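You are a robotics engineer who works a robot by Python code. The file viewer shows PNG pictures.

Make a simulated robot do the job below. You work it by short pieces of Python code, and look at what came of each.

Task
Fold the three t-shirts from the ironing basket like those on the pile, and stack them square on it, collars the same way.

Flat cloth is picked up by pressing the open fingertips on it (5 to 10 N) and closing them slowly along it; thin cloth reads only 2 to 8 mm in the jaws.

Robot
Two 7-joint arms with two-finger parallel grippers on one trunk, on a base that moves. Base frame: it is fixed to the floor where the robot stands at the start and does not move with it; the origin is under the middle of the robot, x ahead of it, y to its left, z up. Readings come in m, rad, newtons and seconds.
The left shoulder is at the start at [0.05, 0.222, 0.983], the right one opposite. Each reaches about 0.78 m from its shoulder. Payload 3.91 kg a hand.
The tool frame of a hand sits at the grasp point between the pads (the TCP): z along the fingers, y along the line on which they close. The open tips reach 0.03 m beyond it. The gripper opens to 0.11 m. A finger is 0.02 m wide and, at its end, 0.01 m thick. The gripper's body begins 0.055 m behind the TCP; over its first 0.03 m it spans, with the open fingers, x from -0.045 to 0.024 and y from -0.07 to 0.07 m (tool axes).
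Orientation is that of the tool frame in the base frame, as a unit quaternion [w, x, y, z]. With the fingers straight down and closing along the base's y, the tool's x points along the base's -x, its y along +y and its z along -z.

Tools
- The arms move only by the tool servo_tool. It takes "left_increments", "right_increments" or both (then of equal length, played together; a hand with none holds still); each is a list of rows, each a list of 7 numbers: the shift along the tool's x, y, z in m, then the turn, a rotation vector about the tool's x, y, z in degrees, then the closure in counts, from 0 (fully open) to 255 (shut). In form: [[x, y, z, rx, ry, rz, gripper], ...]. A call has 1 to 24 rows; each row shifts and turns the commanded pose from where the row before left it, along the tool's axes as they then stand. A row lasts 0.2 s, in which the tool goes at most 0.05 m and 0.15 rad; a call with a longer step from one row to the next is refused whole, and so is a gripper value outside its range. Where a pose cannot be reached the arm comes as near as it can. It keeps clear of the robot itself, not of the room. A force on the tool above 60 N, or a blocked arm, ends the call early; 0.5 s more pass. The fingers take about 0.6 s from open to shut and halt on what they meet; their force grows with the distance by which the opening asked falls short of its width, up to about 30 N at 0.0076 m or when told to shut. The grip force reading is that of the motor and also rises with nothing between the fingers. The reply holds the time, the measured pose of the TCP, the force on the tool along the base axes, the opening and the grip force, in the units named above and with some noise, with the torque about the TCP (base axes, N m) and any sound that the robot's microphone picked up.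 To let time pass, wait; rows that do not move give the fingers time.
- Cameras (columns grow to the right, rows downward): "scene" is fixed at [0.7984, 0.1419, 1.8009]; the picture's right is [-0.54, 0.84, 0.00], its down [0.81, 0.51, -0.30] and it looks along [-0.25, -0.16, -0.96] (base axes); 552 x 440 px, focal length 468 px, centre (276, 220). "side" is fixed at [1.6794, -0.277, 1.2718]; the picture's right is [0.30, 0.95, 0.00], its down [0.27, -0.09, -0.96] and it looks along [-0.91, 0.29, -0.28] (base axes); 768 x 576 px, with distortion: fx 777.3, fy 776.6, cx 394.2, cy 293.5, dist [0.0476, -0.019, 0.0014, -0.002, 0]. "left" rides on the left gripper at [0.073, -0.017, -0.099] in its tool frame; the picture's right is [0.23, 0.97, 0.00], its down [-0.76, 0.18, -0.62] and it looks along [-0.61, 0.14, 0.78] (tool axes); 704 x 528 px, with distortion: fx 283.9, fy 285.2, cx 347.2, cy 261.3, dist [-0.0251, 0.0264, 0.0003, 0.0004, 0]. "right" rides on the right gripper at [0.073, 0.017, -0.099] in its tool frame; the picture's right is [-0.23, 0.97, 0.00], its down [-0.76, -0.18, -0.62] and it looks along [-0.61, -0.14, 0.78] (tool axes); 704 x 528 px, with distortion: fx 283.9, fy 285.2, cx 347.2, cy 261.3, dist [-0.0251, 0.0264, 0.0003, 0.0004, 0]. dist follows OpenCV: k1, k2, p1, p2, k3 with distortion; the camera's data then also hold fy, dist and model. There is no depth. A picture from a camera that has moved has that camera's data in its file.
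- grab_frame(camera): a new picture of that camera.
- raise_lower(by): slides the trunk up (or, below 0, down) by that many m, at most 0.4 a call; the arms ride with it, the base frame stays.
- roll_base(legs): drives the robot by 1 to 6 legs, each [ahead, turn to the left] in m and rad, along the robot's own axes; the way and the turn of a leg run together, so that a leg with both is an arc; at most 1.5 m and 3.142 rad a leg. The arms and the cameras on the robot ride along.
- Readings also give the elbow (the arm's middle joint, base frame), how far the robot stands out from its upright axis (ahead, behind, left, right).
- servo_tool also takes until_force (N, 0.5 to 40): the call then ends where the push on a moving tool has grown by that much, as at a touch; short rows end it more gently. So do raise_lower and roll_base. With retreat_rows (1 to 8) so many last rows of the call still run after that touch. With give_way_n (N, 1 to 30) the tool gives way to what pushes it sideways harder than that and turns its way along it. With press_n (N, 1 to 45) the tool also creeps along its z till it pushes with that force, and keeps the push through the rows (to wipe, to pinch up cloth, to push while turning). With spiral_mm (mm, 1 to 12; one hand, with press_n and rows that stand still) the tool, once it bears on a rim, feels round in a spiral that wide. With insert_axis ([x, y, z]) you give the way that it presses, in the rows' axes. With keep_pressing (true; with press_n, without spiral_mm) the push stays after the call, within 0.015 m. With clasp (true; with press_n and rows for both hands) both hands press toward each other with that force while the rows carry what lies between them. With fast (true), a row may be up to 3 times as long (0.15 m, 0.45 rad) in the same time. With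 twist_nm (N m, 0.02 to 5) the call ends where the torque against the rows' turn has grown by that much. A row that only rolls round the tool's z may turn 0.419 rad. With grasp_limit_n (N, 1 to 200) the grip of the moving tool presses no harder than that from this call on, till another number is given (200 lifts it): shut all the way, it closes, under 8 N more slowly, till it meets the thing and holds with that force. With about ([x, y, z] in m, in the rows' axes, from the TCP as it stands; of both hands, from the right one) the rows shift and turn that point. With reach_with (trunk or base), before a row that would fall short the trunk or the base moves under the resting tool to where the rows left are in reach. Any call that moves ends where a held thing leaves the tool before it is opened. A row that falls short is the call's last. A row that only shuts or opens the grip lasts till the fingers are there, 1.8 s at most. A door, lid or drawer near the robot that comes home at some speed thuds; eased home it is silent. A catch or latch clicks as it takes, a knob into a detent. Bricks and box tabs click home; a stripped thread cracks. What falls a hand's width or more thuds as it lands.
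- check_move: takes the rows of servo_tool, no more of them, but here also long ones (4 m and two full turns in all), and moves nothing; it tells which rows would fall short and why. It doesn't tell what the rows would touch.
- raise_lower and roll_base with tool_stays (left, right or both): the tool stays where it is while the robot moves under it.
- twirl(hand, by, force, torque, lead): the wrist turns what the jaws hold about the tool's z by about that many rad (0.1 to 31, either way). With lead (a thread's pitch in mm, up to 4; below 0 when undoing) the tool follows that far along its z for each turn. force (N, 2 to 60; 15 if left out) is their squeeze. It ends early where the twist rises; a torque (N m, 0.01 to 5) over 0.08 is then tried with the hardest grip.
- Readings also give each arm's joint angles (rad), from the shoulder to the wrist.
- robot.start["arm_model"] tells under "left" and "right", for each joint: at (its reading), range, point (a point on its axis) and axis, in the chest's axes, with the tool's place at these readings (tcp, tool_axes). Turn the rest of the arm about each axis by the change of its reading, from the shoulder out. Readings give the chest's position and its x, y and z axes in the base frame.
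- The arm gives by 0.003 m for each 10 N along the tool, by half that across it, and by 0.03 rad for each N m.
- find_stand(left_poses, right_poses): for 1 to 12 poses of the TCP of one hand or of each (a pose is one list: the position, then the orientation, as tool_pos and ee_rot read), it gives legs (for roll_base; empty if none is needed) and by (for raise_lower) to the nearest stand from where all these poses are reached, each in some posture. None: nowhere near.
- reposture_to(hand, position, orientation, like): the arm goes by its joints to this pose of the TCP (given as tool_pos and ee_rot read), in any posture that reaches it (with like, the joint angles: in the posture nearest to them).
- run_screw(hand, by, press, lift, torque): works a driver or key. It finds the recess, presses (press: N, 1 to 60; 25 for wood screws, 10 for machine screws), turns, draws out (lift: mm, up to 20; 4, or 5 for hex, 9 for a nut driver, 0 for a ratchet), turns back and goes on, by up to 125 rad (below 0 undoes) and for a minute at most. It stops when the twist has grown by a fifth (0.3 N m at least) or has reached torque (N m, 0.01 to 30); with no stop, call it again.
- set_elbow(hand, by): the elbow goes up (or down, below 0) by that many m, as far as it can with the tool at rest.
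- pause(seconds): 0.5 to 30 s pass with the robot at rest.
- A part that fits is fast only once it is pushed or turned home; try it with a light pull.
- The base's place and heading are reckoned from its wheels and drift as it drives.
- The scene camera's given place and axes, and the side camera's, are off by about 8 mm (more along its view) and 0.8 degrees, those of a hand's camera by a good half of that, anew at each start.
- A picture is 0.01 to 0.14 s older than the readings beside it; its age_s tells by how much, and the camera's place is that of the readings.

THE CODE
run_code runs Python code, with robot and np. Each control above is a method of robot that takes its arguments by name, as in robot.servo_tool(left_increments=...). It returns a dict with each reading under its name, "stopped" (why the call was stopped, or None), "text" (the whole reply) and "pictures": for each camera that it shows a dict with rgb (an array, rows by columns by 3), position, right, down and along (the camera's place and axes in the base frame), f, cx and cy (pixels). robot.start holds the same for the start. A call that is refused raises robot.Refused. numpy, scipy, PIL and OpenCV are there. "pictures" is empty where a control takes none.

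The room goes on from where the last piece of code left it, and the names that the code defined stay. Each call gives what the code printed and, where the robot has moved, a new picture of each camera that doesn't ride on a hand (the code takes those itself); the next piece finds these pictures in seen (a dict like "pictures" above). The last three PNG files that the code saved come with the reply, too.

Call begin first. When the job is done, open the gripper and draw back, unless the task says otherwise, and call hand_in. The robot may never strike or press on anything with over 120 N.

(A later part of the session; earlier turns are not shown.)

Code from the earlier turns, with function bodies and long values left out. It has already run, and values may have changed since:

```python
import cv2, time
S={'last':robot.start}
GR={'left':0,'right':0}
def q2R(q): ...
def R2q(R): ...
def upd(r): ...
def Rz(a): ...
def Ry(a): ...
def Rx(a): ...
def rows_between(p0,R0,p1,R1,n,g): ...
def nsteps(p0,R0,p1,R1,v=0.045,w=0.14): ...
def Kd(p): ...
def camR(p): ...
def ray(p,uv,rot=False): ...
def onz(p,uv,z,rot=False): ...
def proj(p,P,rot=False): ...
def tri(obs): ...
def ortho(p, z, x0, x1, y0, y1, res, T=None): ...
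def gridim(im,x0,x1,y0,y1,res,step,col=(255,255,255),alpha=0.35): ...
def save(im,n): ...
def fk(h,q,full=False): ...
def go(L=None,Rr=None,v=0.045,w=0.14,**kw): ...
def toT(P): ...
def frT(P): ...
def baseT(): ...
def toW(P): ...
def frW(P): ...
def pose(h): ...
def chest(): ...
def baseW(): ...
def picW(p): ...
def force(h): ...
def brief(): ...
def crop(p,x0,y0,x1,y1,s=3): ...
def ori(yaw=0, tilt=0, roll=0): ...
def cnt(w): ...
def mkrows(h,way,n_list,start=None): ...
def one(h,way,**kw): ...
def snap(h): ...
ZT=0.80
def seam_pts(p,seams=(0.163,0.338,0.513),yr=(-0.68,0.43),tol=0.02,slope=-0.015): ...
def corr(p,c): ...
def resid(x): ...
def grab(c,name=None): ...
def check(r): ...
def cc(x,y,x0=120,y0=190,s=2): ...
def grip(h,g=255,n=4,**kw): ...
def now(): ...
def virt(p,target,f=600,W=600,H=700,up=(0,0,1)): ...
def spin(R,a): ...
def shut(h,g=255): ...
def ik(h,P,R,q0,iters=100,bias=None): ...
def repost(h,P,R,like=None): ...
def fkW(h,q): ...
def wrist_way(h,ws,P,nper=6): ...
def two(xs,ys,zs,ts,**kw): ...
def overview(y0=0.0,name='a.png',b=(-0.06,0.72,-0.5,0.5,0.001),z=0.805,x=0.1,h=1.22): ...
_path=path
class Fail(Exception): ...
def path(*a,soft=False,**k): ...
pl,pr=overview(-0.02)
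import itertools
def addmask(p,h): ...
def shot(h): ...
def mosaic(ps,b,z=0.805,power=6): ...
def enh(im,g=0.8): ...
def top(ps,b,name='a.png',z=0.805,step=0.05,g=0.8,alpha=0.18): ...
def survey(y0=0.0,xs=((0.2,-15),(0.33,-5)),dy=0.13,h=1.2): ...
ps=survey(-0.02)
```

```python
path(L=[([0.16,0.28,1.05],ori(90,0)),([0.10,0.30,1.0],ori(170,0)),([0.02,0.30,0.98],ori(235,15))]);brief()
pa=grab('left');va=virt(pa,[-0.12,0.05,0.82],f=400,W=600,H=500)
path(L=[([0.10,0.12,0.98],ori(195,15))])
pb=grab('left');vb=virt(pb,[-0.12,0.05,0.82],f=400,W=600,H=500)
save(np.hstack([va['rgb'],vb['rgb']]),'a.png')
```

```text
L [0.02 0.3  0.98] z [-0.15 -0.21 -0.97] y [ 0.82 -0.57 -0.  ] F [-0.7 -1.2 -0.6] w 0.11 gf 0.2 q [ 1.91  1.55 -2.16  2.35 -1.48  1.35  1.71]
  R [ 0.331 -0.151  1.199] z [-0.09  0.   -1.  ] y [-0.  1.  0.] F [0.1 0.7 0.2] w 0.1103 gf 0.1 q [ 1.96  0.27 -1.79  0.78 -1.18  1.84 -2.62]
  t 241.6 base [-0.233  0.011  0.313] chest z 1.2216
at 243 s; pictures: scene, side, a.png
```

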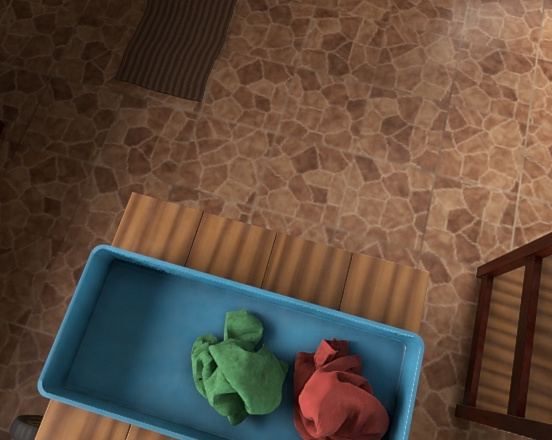

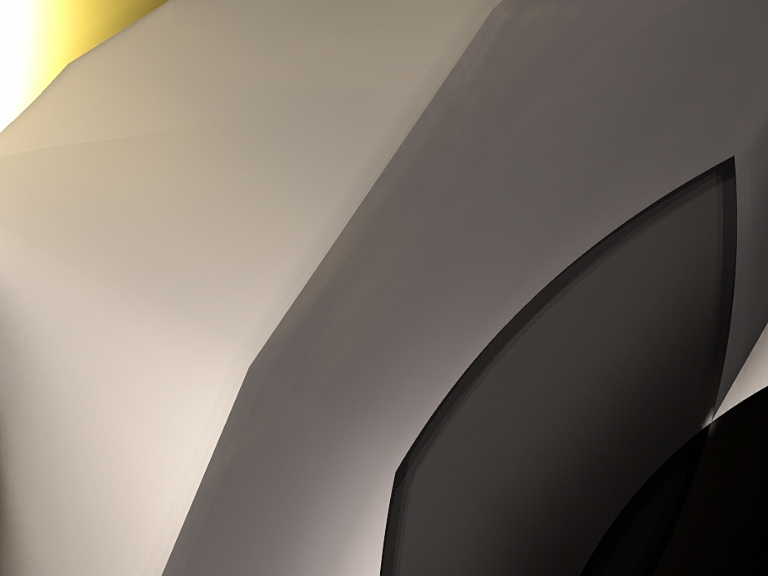

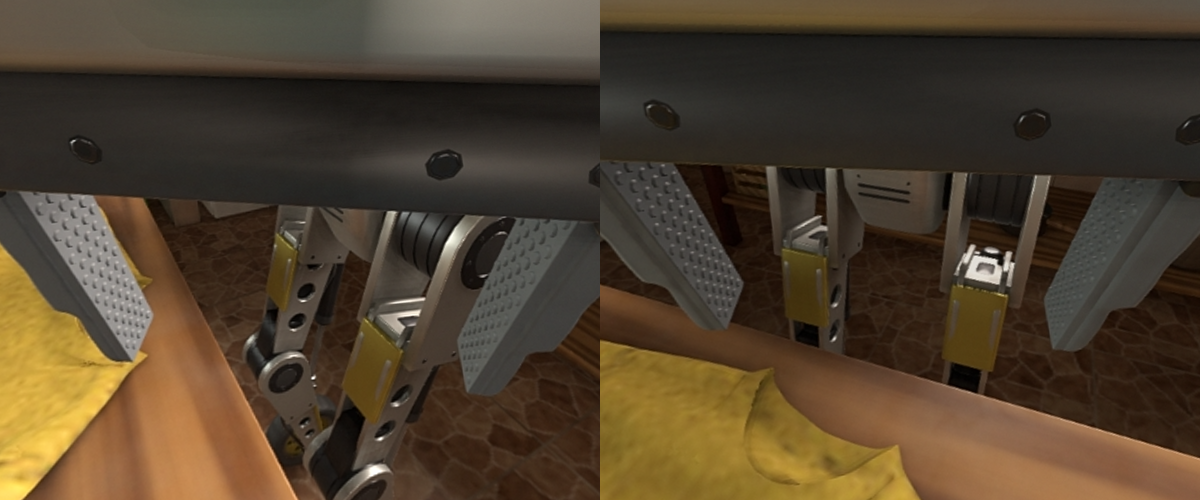

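```python
print('thigh',tri([(va,(365,318),0),(vb,(352,286),0)]),'vent',tri([(va,(335,215),0),(vb,(285,190),0)]))
path(L=[([0.12,0.12,1.0],ori(195,33))],soft=True)
pb=grab('left');vb=virt(pb,[-0.14,0.05,0.87],f=400,W=600,H=400)
path(L=[([0.04,0.30,0.98],ori(235,35))],soft=True);brief()
pa=grab('left');va=virt(pa,[-0.14,0.05,0.87],f=400,W=600,H=400)
save(np.hstack([va['rgb'],vb['rgb']]),'a.png')
```

```text
thigh (array([-0.187,  0.095,  0.729]), [0.001532125798092745, 0.001532125798092697]) vent (array([-0.196,  0.006,  0.834]), [0.007324088678288865, 0.007324088678288849])
  L [0.04  0.299 0.982] z [-0.33 -0.47 -0.82] y [ 0.82 -0.57  0.  ] F [-0.8 -0.2 -0.9] w 0.11 gf 0.1 q [ 1.65  1.46 -1.97  2.05 -1.09  1.34  1.39]
  R [ 0.331 -0.15   1.199] z [-0.09  0.   -1.  ] y [-0.  1.  0.] F [0.4 1.  0. ] w 0.1103 gf 0.0 q [ 1.95  0.28 -1.79  0.79 -1.18  1.83 -2.62]
  t 246.3 base [-0.233  0.011  0.313] chest z 1.2265
at 246 s; pictures: scene, side, a.png
```

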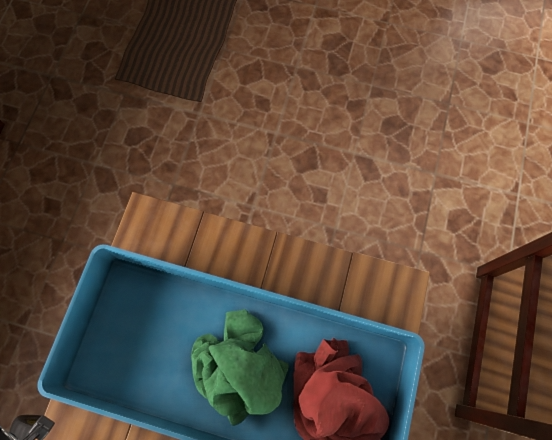

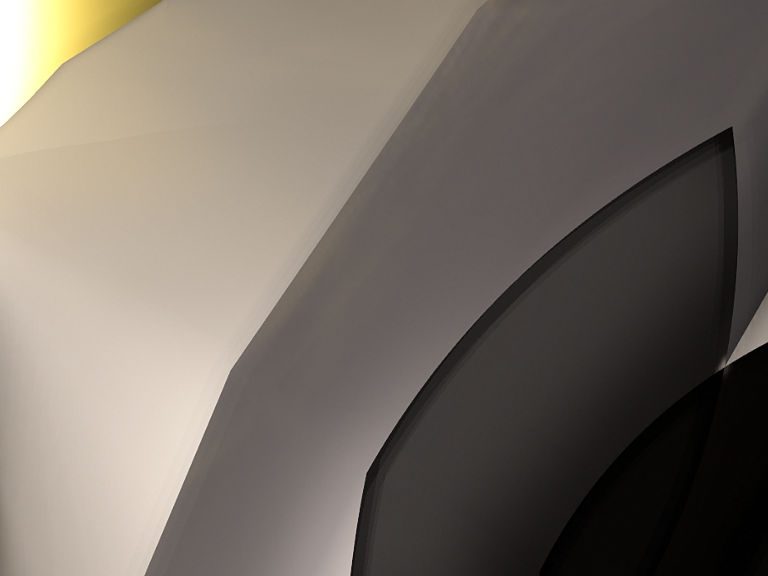

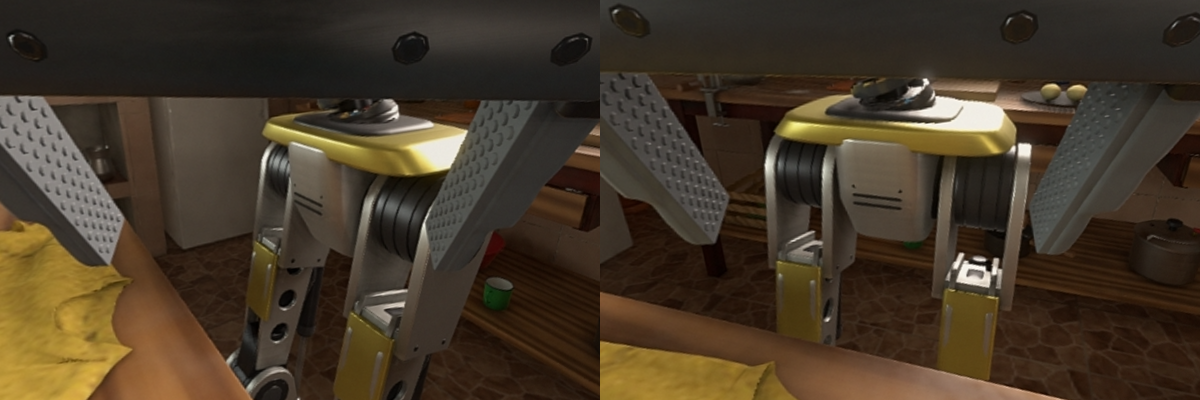

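```python
def tip2tcp(xy,R,z=ZT):  # TCP for the tip centre at xy,z
    return np.array([xy[0],xy[1],z])-0.03*R[:,2]
def KW(d): return {('L' if h=='left' else 'Rr'):v for h,v in d.items()}
def hover(T,w=0.04,dz=0.035):
    path(**KW({h:[(tip2tcp(xy,R,ZT+dz),R,cnt(w if np.isscalar(w) else w[h]))] for h,(xy,R) in T.items()}))
def pinch(T,f=6,z0=0.012,nclose=6,nwait=5):
    path(**KW({h:[(tip2tcp(xy,R,ZT+z0),R)] for h,(xy,R) in T.items()}),v=0.015)
    rows={}
    for h in T:
        g0=GR[h]; rows[h]=[[0,0,0,0,0,0,g0]]*nwait+[[0.0003*(-1)**i,0,0,0,0,0,min(255.,g0+(255-g0)*(i+1)/nclose)] for i in range(nclose)]+[[0,0,0,0,0,0,255]]*2; GR[h]=255
    r=upd(robot.servo_tool(**{h+'_increments':rows[h] for h in rows},press_n=f));check(r)
def both(name='b.png',hs=('left','right')):
    ps=[grab(h) for h in hs]; save(np.hstack([enh(p['rgb'][::-1,::-1][190:,100:604]) for p in ps]),name); return ps
path(L=[([0.12,0.28,1.0],ori(150,0)),([0.13,0.2,0.95],ori(46,0))],Rr=[([0.2,-0.13,1.05],ori(-40,0)),([0.08,-0.11,0.95],ori(-79,0))],w=0.145)
T={'left':((0.134,0.164),ori(46)),'right':((0.069,-0.097),ori(-82))}
hover(T);both('a.png');t0=S['last']['time_s']
pinch(T);brief();both('b.png');print(S['last']['time_s']-t0);now()
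```

```text
L [0.136 0.162 0.832] z [ 0.01 -0.01 -1.  ] y [-0.72  0.7  -0.01] F [ 0.9 -1.1  6.2] w 0.0031 gf 30.0 q [ 1.42  0.64 -2.08  1.87 -1.91  1.04 -0.99]
  R [ 0.07  -0.097  0.831] z [ 0.01  0.01 -1.  ] y [0.99 0.14 0.01] F [ 1.7 -0.2  5.7] w 0.0064 gf 3.3 q [ 1.46  0.51 -2.21  2.06 -2.05  1.02  0.02]
  t 261.5 base [-0.233  0.011  0.313] chest z 1.2194
8.699999999999989
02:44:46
at 262 s; pictures: scene, side, a.png, b.png
```

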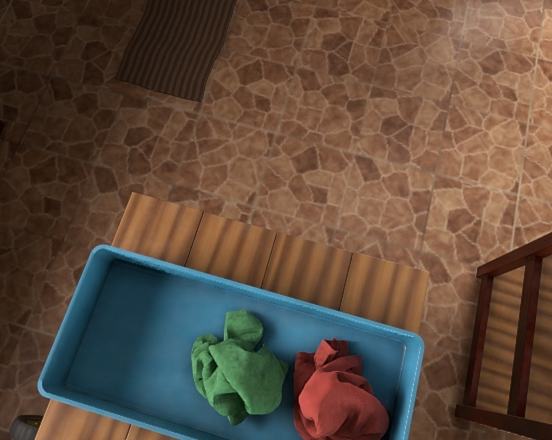

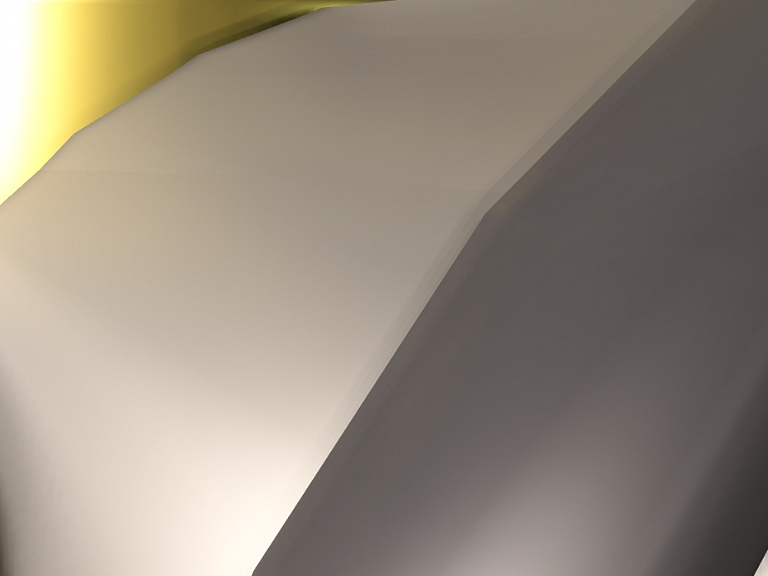

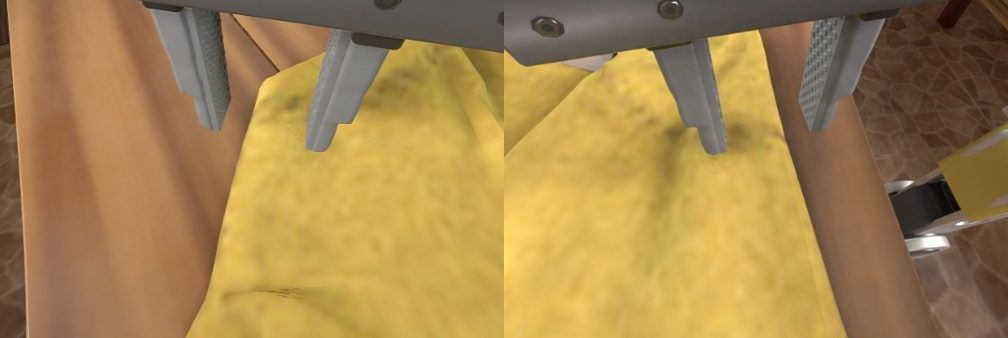

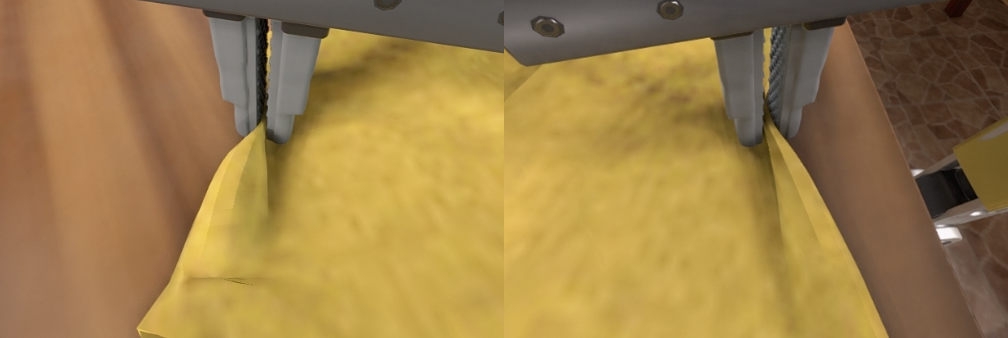

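```python
path(L=[([0.134,0.164,0.87],)],Rr=[([0.069,-0.097,0.87],)],v=0.015);brief()
path(L=[([0.2,0.137,1.1],ori(80)),([0.17,0.137,1.35],ori(90,0,-10))],Rr=[([0.18,-0.137,1.1],ori(-88)),([0.17,-0.137,1.35],ori(-90,0,10))],v=0.04);brief()
upd(robot.pause(seconds=0.6));both('a.png');now()
```

```text
L [0.133 0.165 0.869] z [ 0.01  0.   -1.  ] y [-0.72  0.69 -0.  ] F [ 0.  -0.6 -1.4] w 0.0031 gf 30.2 q [ 1.49  0.68 -2.05  1.95 -1.85  1.11 -1.  ]
  R [ 0.067 -0.098  0.869] z [ 0.    0.01 -1.  ] y [0.99 0.14 0.  ] F [ 0.5 -0.5 -0.8] w 0.0031 gf 29.9 q [ 1.54  0.55 -2.17  2.14 -1.96  1.08  0.  ]
  t 262.7 base [-0.233  0.011  0.313] chest z 1.2194
  L [0.171 0.141 1.349] z [ 0.17 -0.01 -0.99] y [-0.99  0.   -0.17] F [ 0.  -1.3 -0.1] w 0.0031 gf 29.9 q [ 2.42  0.51 -1.67  1.47 -1.    1.85 -0.57]
  R [ 0.169 -0.137  1.348] z [ 0.17  0.   -0.99] y [0.99 0.   0.17] F [ 0.4  1.6 -0.6] w 0.0031 gf 29.9 q [ 2.43  0.58 -1.68  1.51 -1.    1.87 -0.58]
  t 266.7 base [-0.233  0.011  0.313] chest z 1.2196
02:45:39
at 269 s; pictures: scene, side, a.png
```

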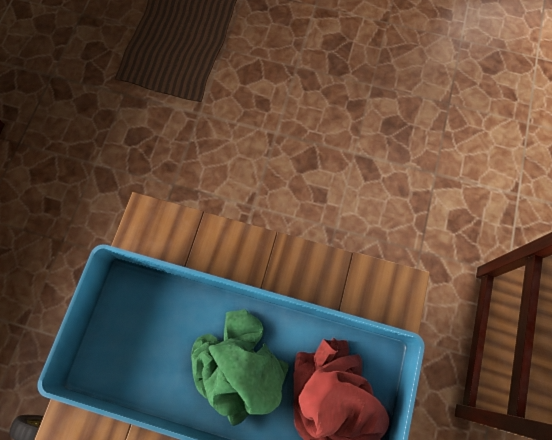

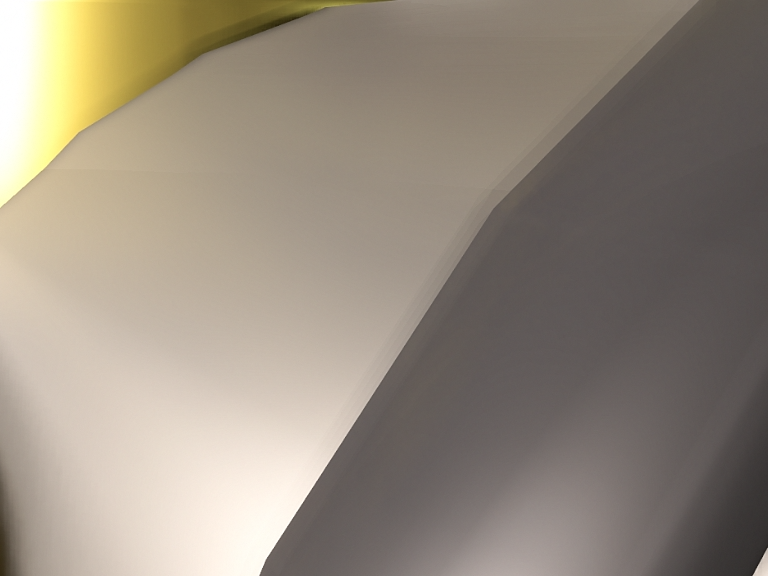

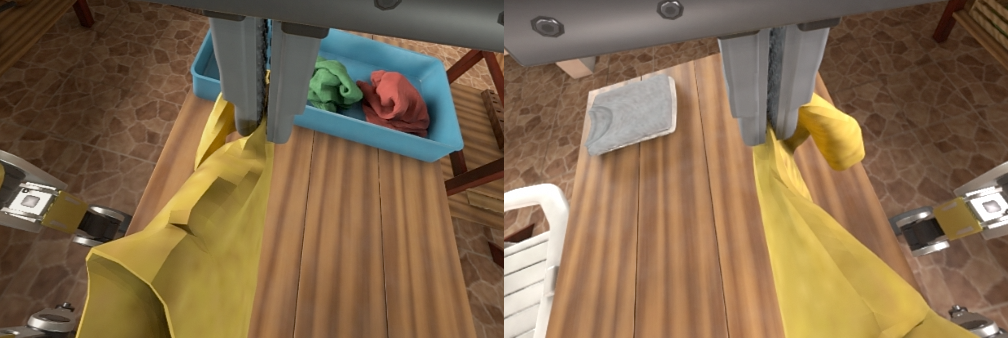

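```python
def roll(legs,**k):
    r=upd(robot.roll_base(legs=legs,**k))
    if check(r): brief(); raise Fail('base')
def lift(by,**k):
    r=upd(robot.raise_lower(by=by,**k))
    if check(r): brief(); raise Fail('trunk')
roll([[-0.1,0]])
two([-0.04,-0.04,0.10,0.22],(0.136,-0.136),[1.33,1.10,0.95,0.90],[0,-10,-10,-5],v=0.04);brief()
roll([[0.18,0]]);brief()
both('a.png');now()
```

```text
L [0.221 0.136 0.901] z [-0.09  0.   -1.  ] y [-1.    0.    0.09] F [-0.3  0.3 -0.3] w 0.0034 gf 30.3 q [ 1.5   0.21 -1.99  0.88 -1.29  1.27 -0.96]
  R [ 0.22  -0.135  0.901] z [-0.09 -0.   -1.  ] y [ 1.   -0.   -0.09] F [-1.   0.4 -0.1] w 0.0031 gf 30.0 q [ 1.53  0.29 -2.02  0.95 -1.27  1.24 -0.96]
  t 275.6 base [-0.331  0.008  0.771] chest z 1.2197
  L [0.402 0.138 0.9  ] z [-0.09  0.   -1.  ] y [-1.    0.01  0.09] F [ 0.4 -1.6 -0.1] w 0.0034 gf 30.3 q [ 1.5   0.21 -1.99  0.88 -1.29  1.27 -0.96]
  R [ 0.402 -0.133  0.901] z [-0.09  0.   -1.  ] y [ 1.    0.   -0.09] F [-0.3  0.9  0.7] w 0.0031 gf 30.4 q [ 1.53  0.3  -2.02  0.96 -1.27  1.24 -0.95]
  t 277.8 base [-0.149  0.011  0.943] chest z 1.2194
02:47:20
at 279 s; pictures: scene, side, a.png
```

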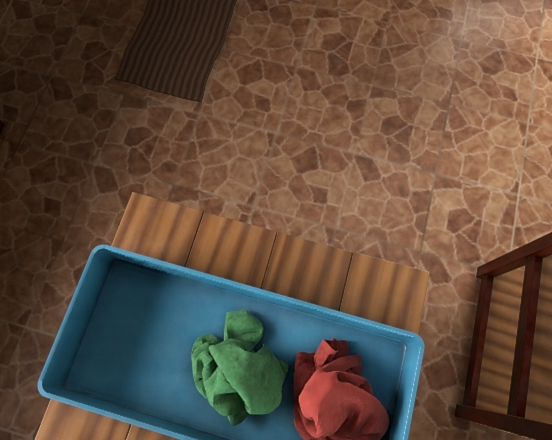

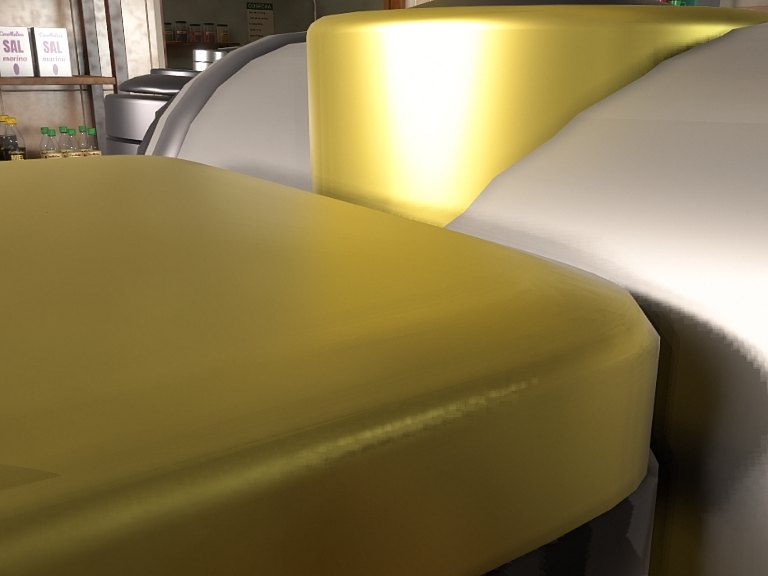

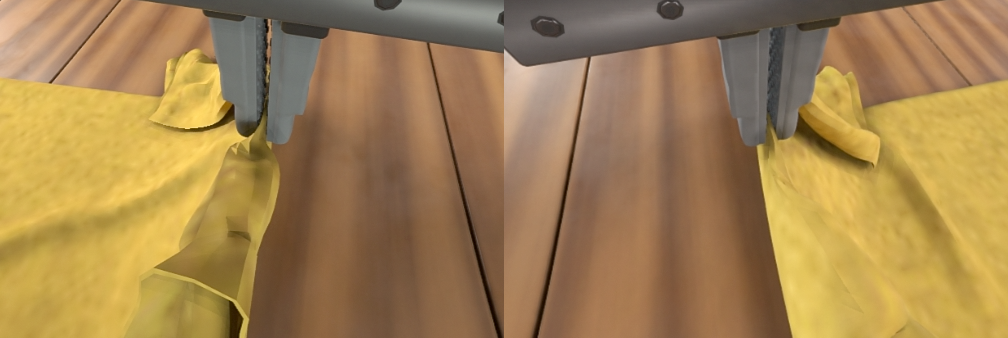

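```python
two([0.47],(0.136,-0.136),[0.838],[17],v=0.02);brief()
shut(['left','right'],cnt(0.03))
two([0.485,0.47],(0.136,-0.136),[0.85,0.93],[22,22],v=0.02)
path(L=[([0.33,0.14,1.1],ori(40,0),0)],Rr=[([0.33,-0.14,1.1],ori(-40,0),0)])
ps=survey(0,xs=((0.38,-5),(0.22,-15)));top(ps,(-0.04,0.64,-0.42,0.42,0.001));now()
```

```text
L [0.471 0.135 0.839] z [ 0.29 -0.   -0.96] y [-0.96 -0.   -0.29] F [-0.7 -0.8  1.6] w 0.0031 gf 29.8 q [ 1.36  0.12 -2.06  0.7  -1.51  0.84 -0.9 ]
  R [ 0.47  -0.136  0.837] z [ 0.29  0.   -0.96] y [0.96 0.   0.29] F [0.1 1.5 1.3] w 0.0031 gf 29.9 q [ 1.39  0.22 -2.09  0.8  -1.51  0.82 -0.88]
  t 280.8 base [-0.148  0.011  0.943] chest z 1.2195
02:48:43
at 290 s; pictures: scene, side, a.png
```

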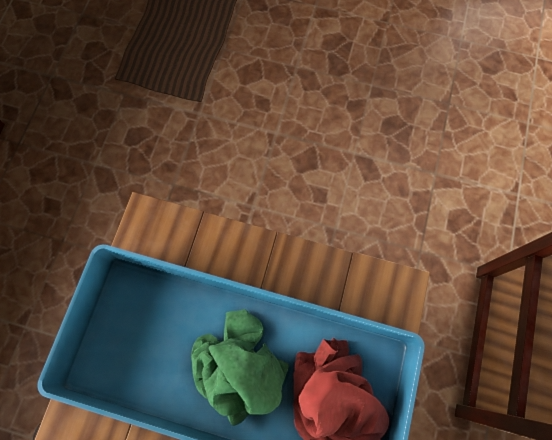

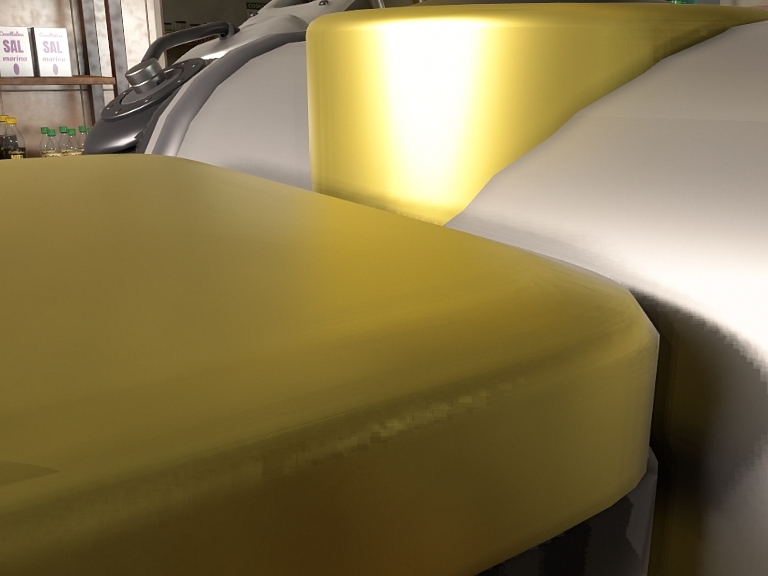

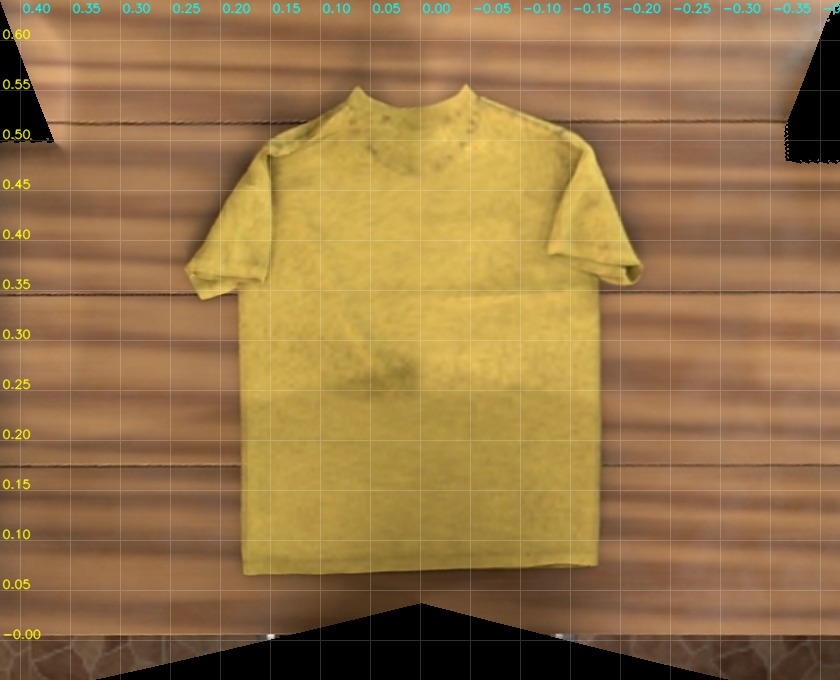

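```python
path(L=[([0.33,0.19,0.95],ori(0,-10),0)],Rr=[([0.33,-0.17,0.95],ori(0,-10),0)]);upd(robot.pause(seconds=0.5))
pl,pr=shot('left'),shot('right')
bl=(0.30,0.56,0.08,0.30,0.0005);br=(0.30,0.56,-0.28,-0.06,0.0005)
save(np.hstack([gridim(enh(ortho(p,0.81,*b)),*b,0.02,alpha=.15) for p,b in((pl,bl),(pr,br))]),'a.png');now()
```

```text
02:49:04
at 293 s; pictures: scene, side, a.png
```

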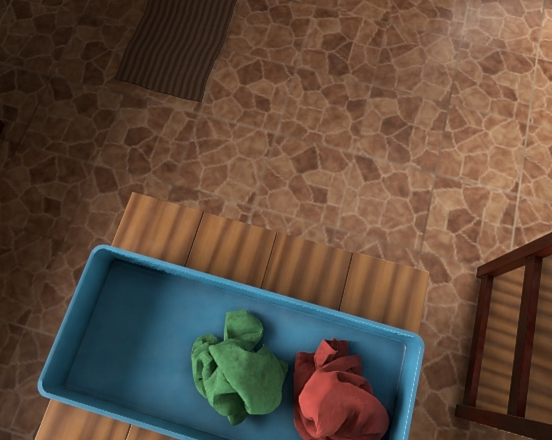

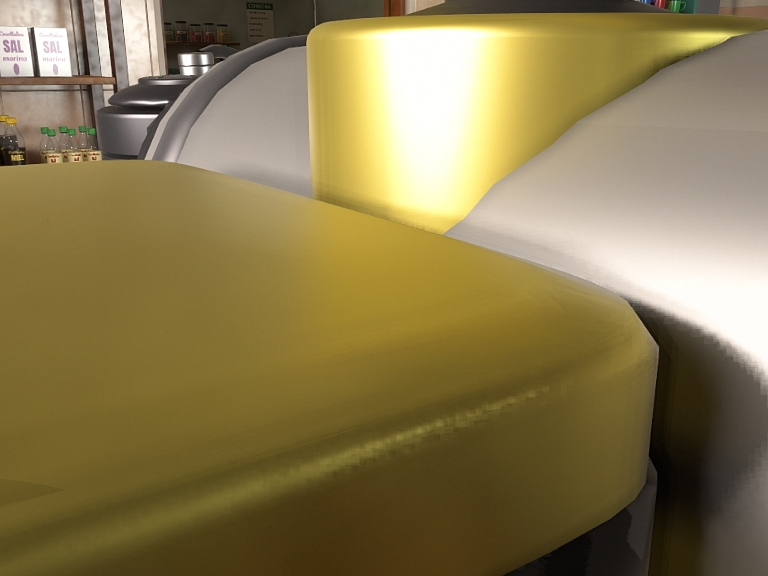

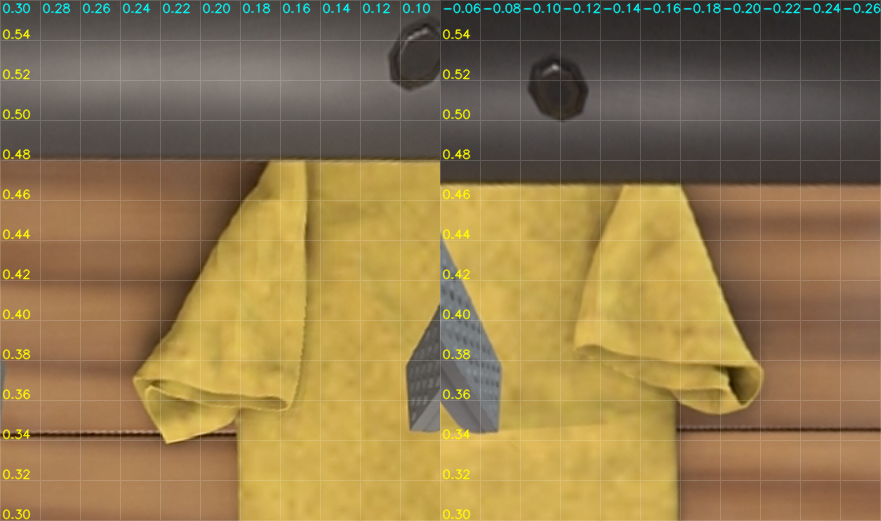

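```python
def softpinch(T,z,n=3):
    path(**KW({h:[(tip2tcp(xy,R,z if np.isscalar(z) else z[h]),R)] for h,(xy,R) in T.items()}),v=0.012)
    shut(list(T))
def rel(d,**k): return path(**KW({h:[(pose(h)[0]+np.array(v),)] for h,v in d.items()}),**k)
T={'left':((0.378,0.162),ori(0)),'right':((0.402,-0.138),ori(-12))}
hover(T,0.04,0.04)
softpinch(T,0.806);brief();both('a.png')
rel({'left':[0,0.015,0.04],'right':[0,-0.015,0.04]},v=0.015);both('b.png');brief();now()
```

```text
L [0.379 0.159 0.836] z [-0.  0. -1.] y [0. 1. 0.] F [ 0.9 -0.7  2. ] w 0.0027 gf 30.1 q [ 1.4   0.33 -2.    1.07 -1.48  1.07 -2.41]
  R [ 0.405 -0.141  0.836] z [ 0. -0. -1.] y [ 0.2   0.98 -0.  ] F [ 0.3 -0.6  1.5] w 0.0042 gf 10.7 q [ 1.39  0.28 -2.02  0.92 -1.4   1.07 -2.3 ]
  t 300.5 base [-0.148  0.011  0.943] chest z 1.2221
  L [0.38  0.176 0.877] z [-0.  0. -1.] y [0. 1. 0.] F [-0.2 -0.3  0.1] w 0.0027 gf 30.1 q [ 1.48  0.41 -1.99  1.17 -1.47  1.13 -2.4 ]
  R [ 0.401 -0.154  0.873] z [ 0. -0. -1.] y [ 0.2   0.98 -0.  ] F [-0.6 -0.2 -0.6] w 0.0041 gf 11.0 q [ 1.48  0.37 -2.02  1.05 -1.4   1.12 -2.26]
  t 302.1 base [-0.148  0.011  0.943] chest z 1.222
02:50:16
at 302 s; pictures: scene, side, a.png, b.png
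```

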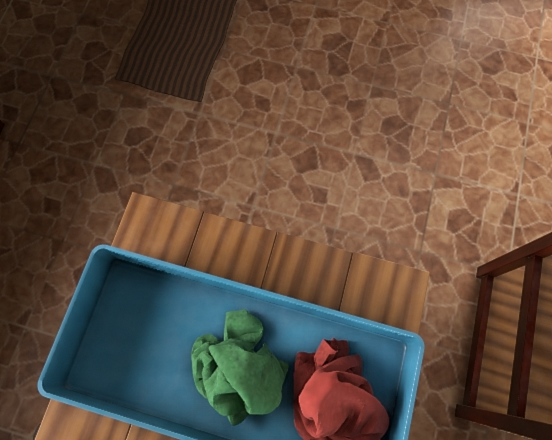

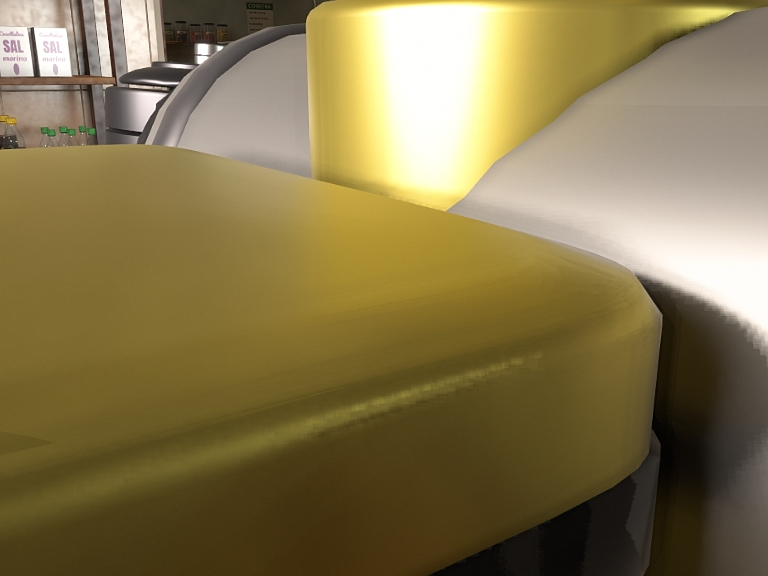

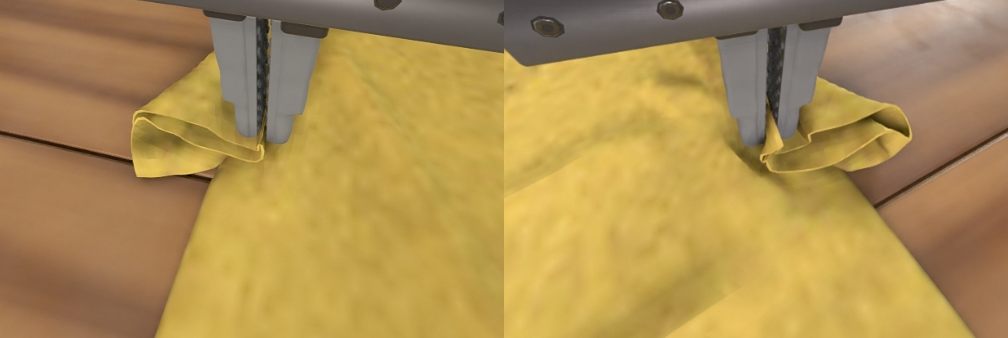

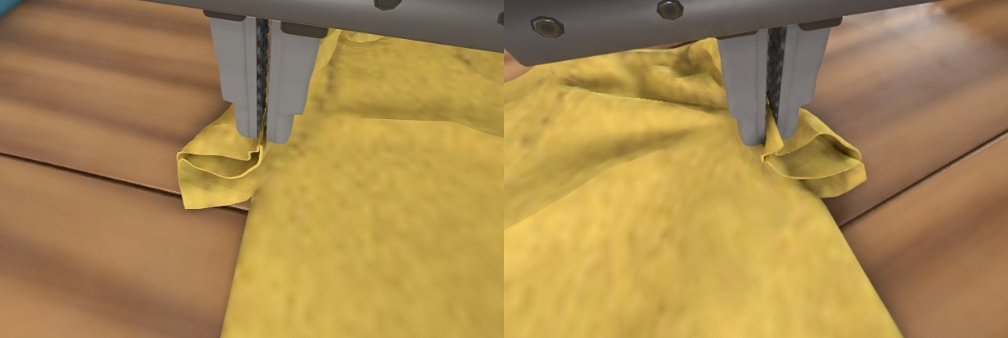

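```python
path(Rr=[([0.402,-0.145,0.843],)],v=0.015);shut('right',cnt(0.035))
path(L=[([0.41,0.22,0.895],ori(-12,5)),([0.437,0.272,0.842],ori(-22,10))],v=0.02)
both('a.png');brief()
```

```text
!! left hand out of reach, approached as far as the arm can: row 7 (row 7: joint 7 at its end (1 is at the shoulder); short by 0.019 m and 0.052 rad)
  L [0.429 0.259 0.853] z [ 0.15 -0.06 -0.99] y [ 0.33  0.95 -0.  ] F [-0.2 -0.7 -0.7] w 0.0027 gf 30.0 q [ 1.34  0.53 -1.8   0.98 -1.57  1.01 -3.01]
  R [ 0.403 -0.146  0.843] z [-0.    0.01 -1.  ] y [0.2  0.98 0.01] F [-0.1  0.   0.2] w 0.035 gf 0.1 q [ 1.41  0.32 -2.01  0.96 -1.4   1.08 -2.3 ]
  t 305.9 base [-0.148  0.011  0.943] chest z 1.2203
Traceback (most recent call last):
  File "code51", line 3, in <module>
    path(L=[([0.41,0.22,0.895],ori(-12,5)),([0.437,0.272,0.842],ori(-22,10))],v=0.02)
    ~~~~^^^^^^^^^^^^^^^^^^^^^^^^^^^^^^^^^^^^^^^^^^^^^^^^^^^^^^^^^^^^^^^^^^^^^^^^^^^^^
  File "code41", line 6, in path
    if ok is False and not soft and 'until_force' not in k: brief(); raise Fail('move fell short')
                                                                     ^^^^^^^^^^^^^^^^^^^^^^^^^^^^^
Fail: move fell short
at 306 s; pictures: scene, side
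```

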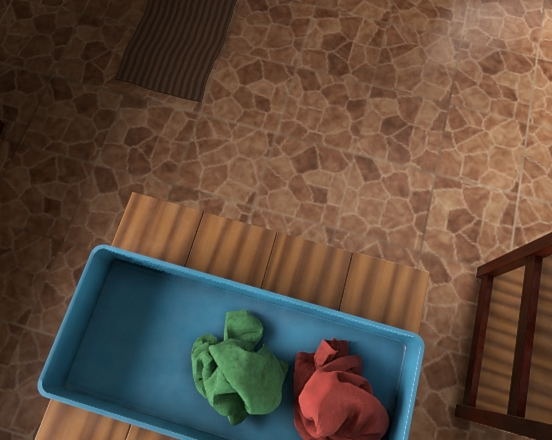

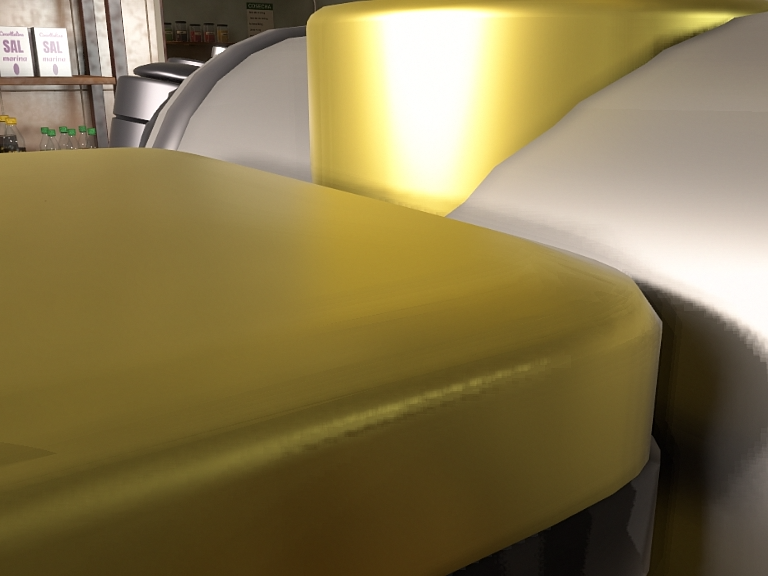

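```python
path(L=[([0.44,0.275,0.842],ori(-10,12))],v=0.015)
both('a.png');brief()
```

```text
L [0.441 0.276 0.844] z [ 0.2  -0.03 -0.98] y [0.18 0.98 0.  ] F [-0.7  0.1  0.4] w 0.0027 gf 30.2 q [ 1.31  0.52 -1.81  0.93 -1.6   0.94 -2.88]
  R [ 0.403 -0.146  0.843] z [-0.    0.01 -1.  ] y [0.2  0.98 0.01] F [0.1 0.4 0.3] w 0.035 gf 0.1 q [ 1.41  0.32 -2.01  0.96 -1.4   1.08 -2.3 ]
  t 306.6 base [-0.148  0.011  0.943] chest z 1.2203
at 307 s; pictures: scene, side, a.png
```

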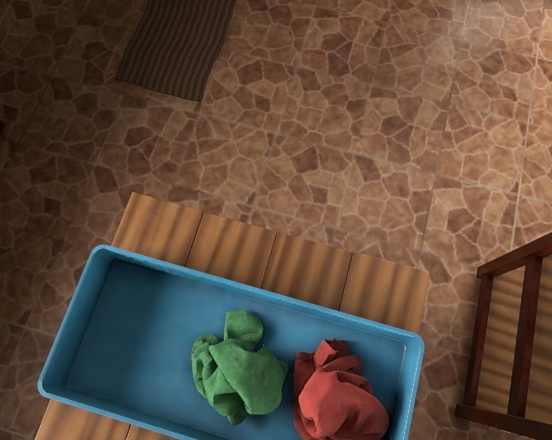

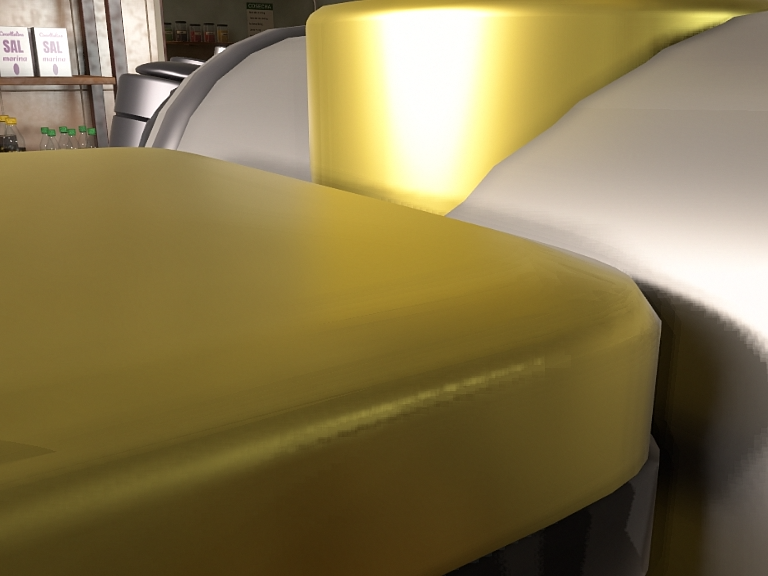

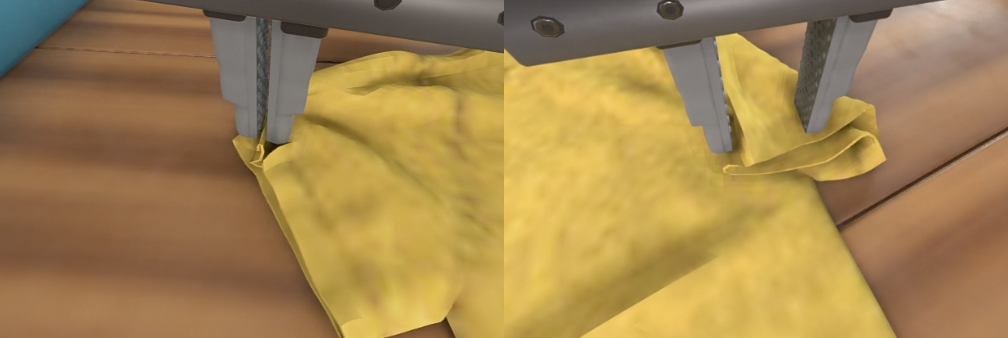

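```python
path(Rr=[([0.402,-0.144,0.8395],)],v=0.015);shut('right')
rel({'right':[0.003,-0.015,0.04]},v=0.015);both('a.png',['right']);brief()
```

```text
L [0.441 0.275 0.844] z [ 0.2  -0.03 -0.98] y [0.17 0.98 0.  ] F [-0.4  0.1  0.7] w 0.0027 gf 29.6 q [ 1.31  0.52 -1.81  0.93 -1.6   0.95 -2.87]
  R [ 0.405 -0.158  0.882] z [-0.    0.01 -1.  ] y [0.21 0.98 0.01] F [-0.  -0.4 -0.7] w 0.0025 gf 30.0 q [ 1.48  0.39 -2.    1.04 -1.4   1.13 -2.29]
  t 309.8 base [-0.148  0.011  0.943] chest z 1.2203
at 310 s; pictures: scene, side, a.png
```

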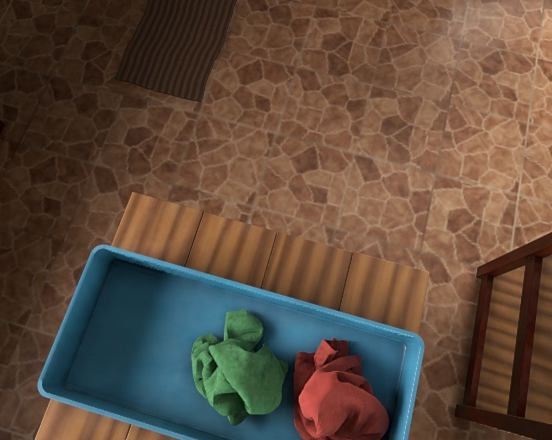

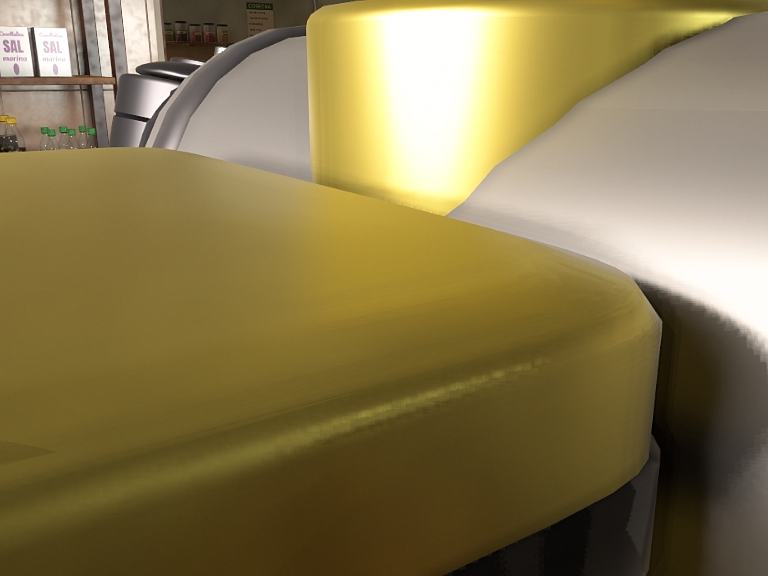

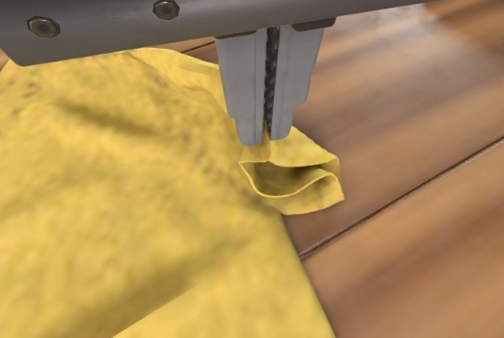

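```python
path(Rr=[([0.425,-0.21,0.89],ori(0,5)),([0.455,-0.265,0.843],ori(8,12))],v=0.02)
rel({'left':[0.012,0.003,0],'right':[0.005,-0.003,0]},v=0.01);brief()
shut(['left','right'],cnt(0.025))
rel({'left':[0.005,0.02,0.02],'right':[0.005,-0.02,0.02]},v=0.015)
rel({'left':[-0.02,0.0,0.08],'right':[-0.02,0,0.08]})
ps=survey(0,xs=((0.38,-5),(0.22,-15)));top(ps,(-0.04,0.64,-0.42,0.42,0.001));now()
```

```text
L [0.45  0.277 0.845] z [ 0.2  -0.04 -0.98] y [ 0.18  0.98 -0.  ] F [-0.5 -3.8  0.5] w 0.0027 gf 30.2 q [ 1.3   0.48 -1.78  0.83 -1.56  0.96 -2.95]
  R [ 0.46  -0.267  0.841] z [ 0.21  0.03 -0.98] y [-0.14  0.99 -0.  ] F [-0.2  4.6  0. ] w 0.0026 gf 29.8 q [ 1.35  0.49 -1.92  0.79 -1.43  0.9  -2.95]
  t 312.9 base [-0.148  0.011  0.943] chest z 1.2203
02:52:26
at 321 s; pictures: scene, side, a.png
```

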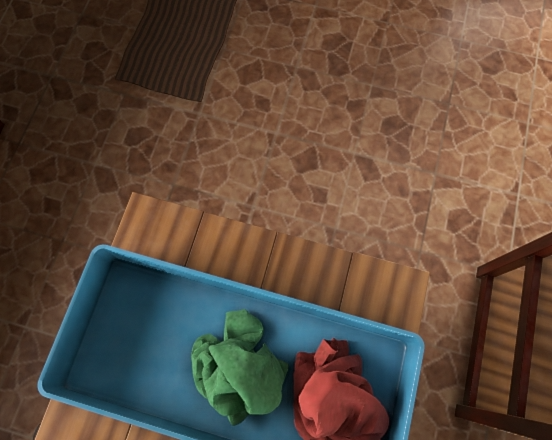

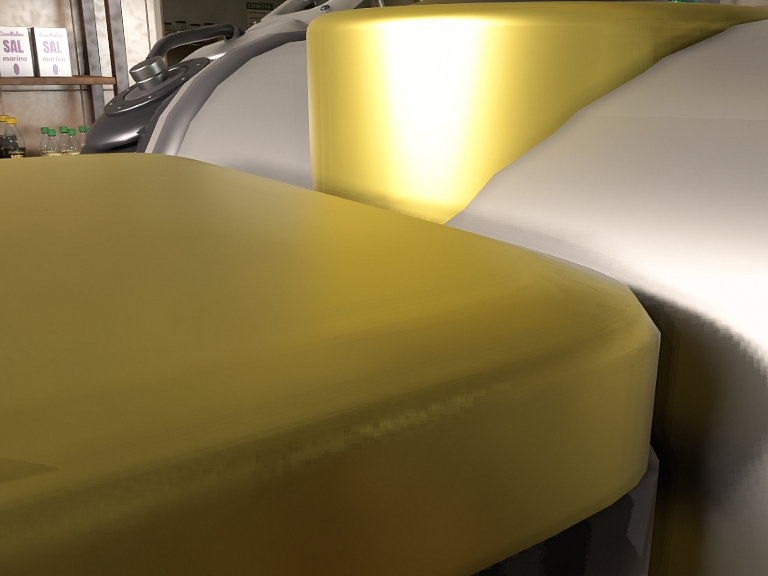

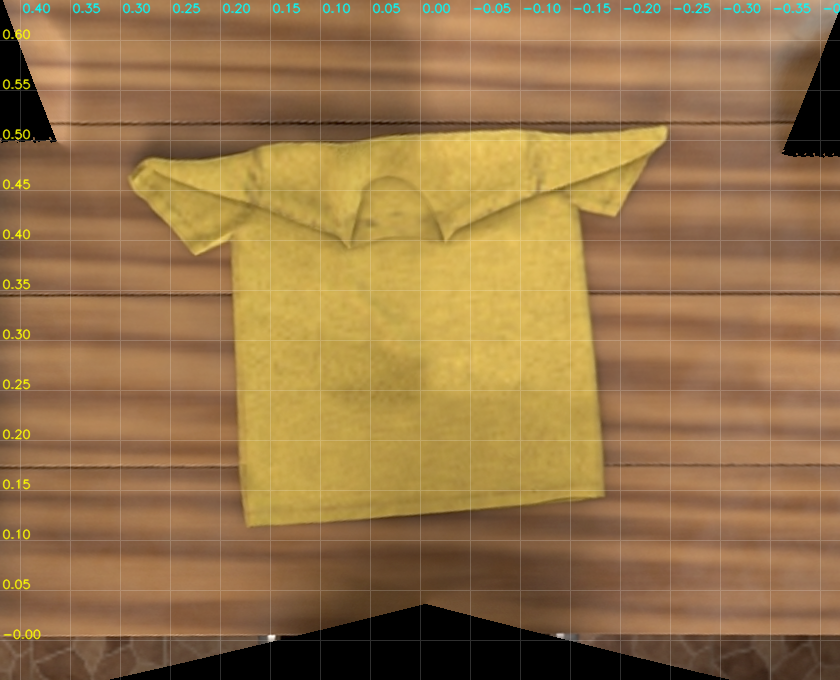

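```python
def px(c,r):
    im,b=S['top']; return np.array([b[1]-r*b[4],b[3]-c*b[4]])
hl,hr=px(247,526),px(604,496);print(hl,hr)
a=np.degrees(np.arctan2(-(hl-hr)[0],(hl-hr)[1]));print(a)
ex=Rz(a)[:2,0];ey=Rz(a)[:2,1]
T={'left':(hl+0.018*ex-0.012*ey,ori(a+10)),'right':(hr+0.018*ex+0.012*ey,ori(a-10))}
path(**KW({h:[(tip2tcp(xy,R,ZT+0.1),R,cnt(0.035))] for h,(xy,R) in T.items()}))
pinch(T,z0=0.008,nclose=4,nwait=3);brief()
d=np.linalg.norm(T['left'][0]-T['right'][0])/2-0.001
rel({'left':[0,0,0.008],'right':[0,0,0.008]})
path(L=[([0.055,d,0.84],ori(10))],Rr=[([0.055,-d,0.84],ori(-10))],v=0.015);brief();both('b.png')
shut(['left','right'],cnt(0.025))
rel({'left':[0,0.012,0.02],'right':[0,-0.012,0.02]},v=0.015)
rel({'left':[0.05,0.0,0.1],'right':[0.05,0,0.1]})
ps=survey(0,xs=((0.22,-15),(0.38,-5)));top(ps,(-0.04,0.64,-0.42,0.42,0.001));now()
```

```text
[0.114 0.173] [ 0.144 -0.184]
4.803485759069083
  L [0.134 0.161 0.832] z [ 0.01 -0.   -1.  ] y [-0.26  0.96 -0.  ] F [ 0.6 -2.6  4.7] w 0.0033 gf 21.0 q [ 1.43  0.69 -2.18  2.15 -2.11  1.07 -1.24]
  R [ 0.16  -0.169  0.832] z [ 0.  0. -1.] y [0.1  1.   0.01] F [0.7 1.6 5.4] w 0.0028 gf 20.4 q [ 1.47  0.79 -2.21  2.11 -2.06  1.02 -1.55]
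  t 329.0 base [-0.148  0.011  0.943] chest z 1.2141
  L [0.054 0.167 0.843] z [ 0.  0. -1.] y [-0.17  0.99  0.  ] F [ 0.1 -2.   0.3] w 0.0032 gf 20.9 q [ 1.29  0.74 -2.21  2.38 -2.36  1.21 -1.13]
  R [ 0.055 -0.166  0.839] z [-0.01 -0.   -1.  ] y [ 0.17  0.99 -0.  ] F [-0.2  2.  -0.1] w 0.0028 gf 20.7 q [ 1.27  0.86 -2.22  2.39 -2.4   1.19 -1.19]
  t 331.4 base [-0.148  0.011  0.943] chest z 1.222
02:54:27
at 339 s; pictures: scene, side, b.png, a.png
```

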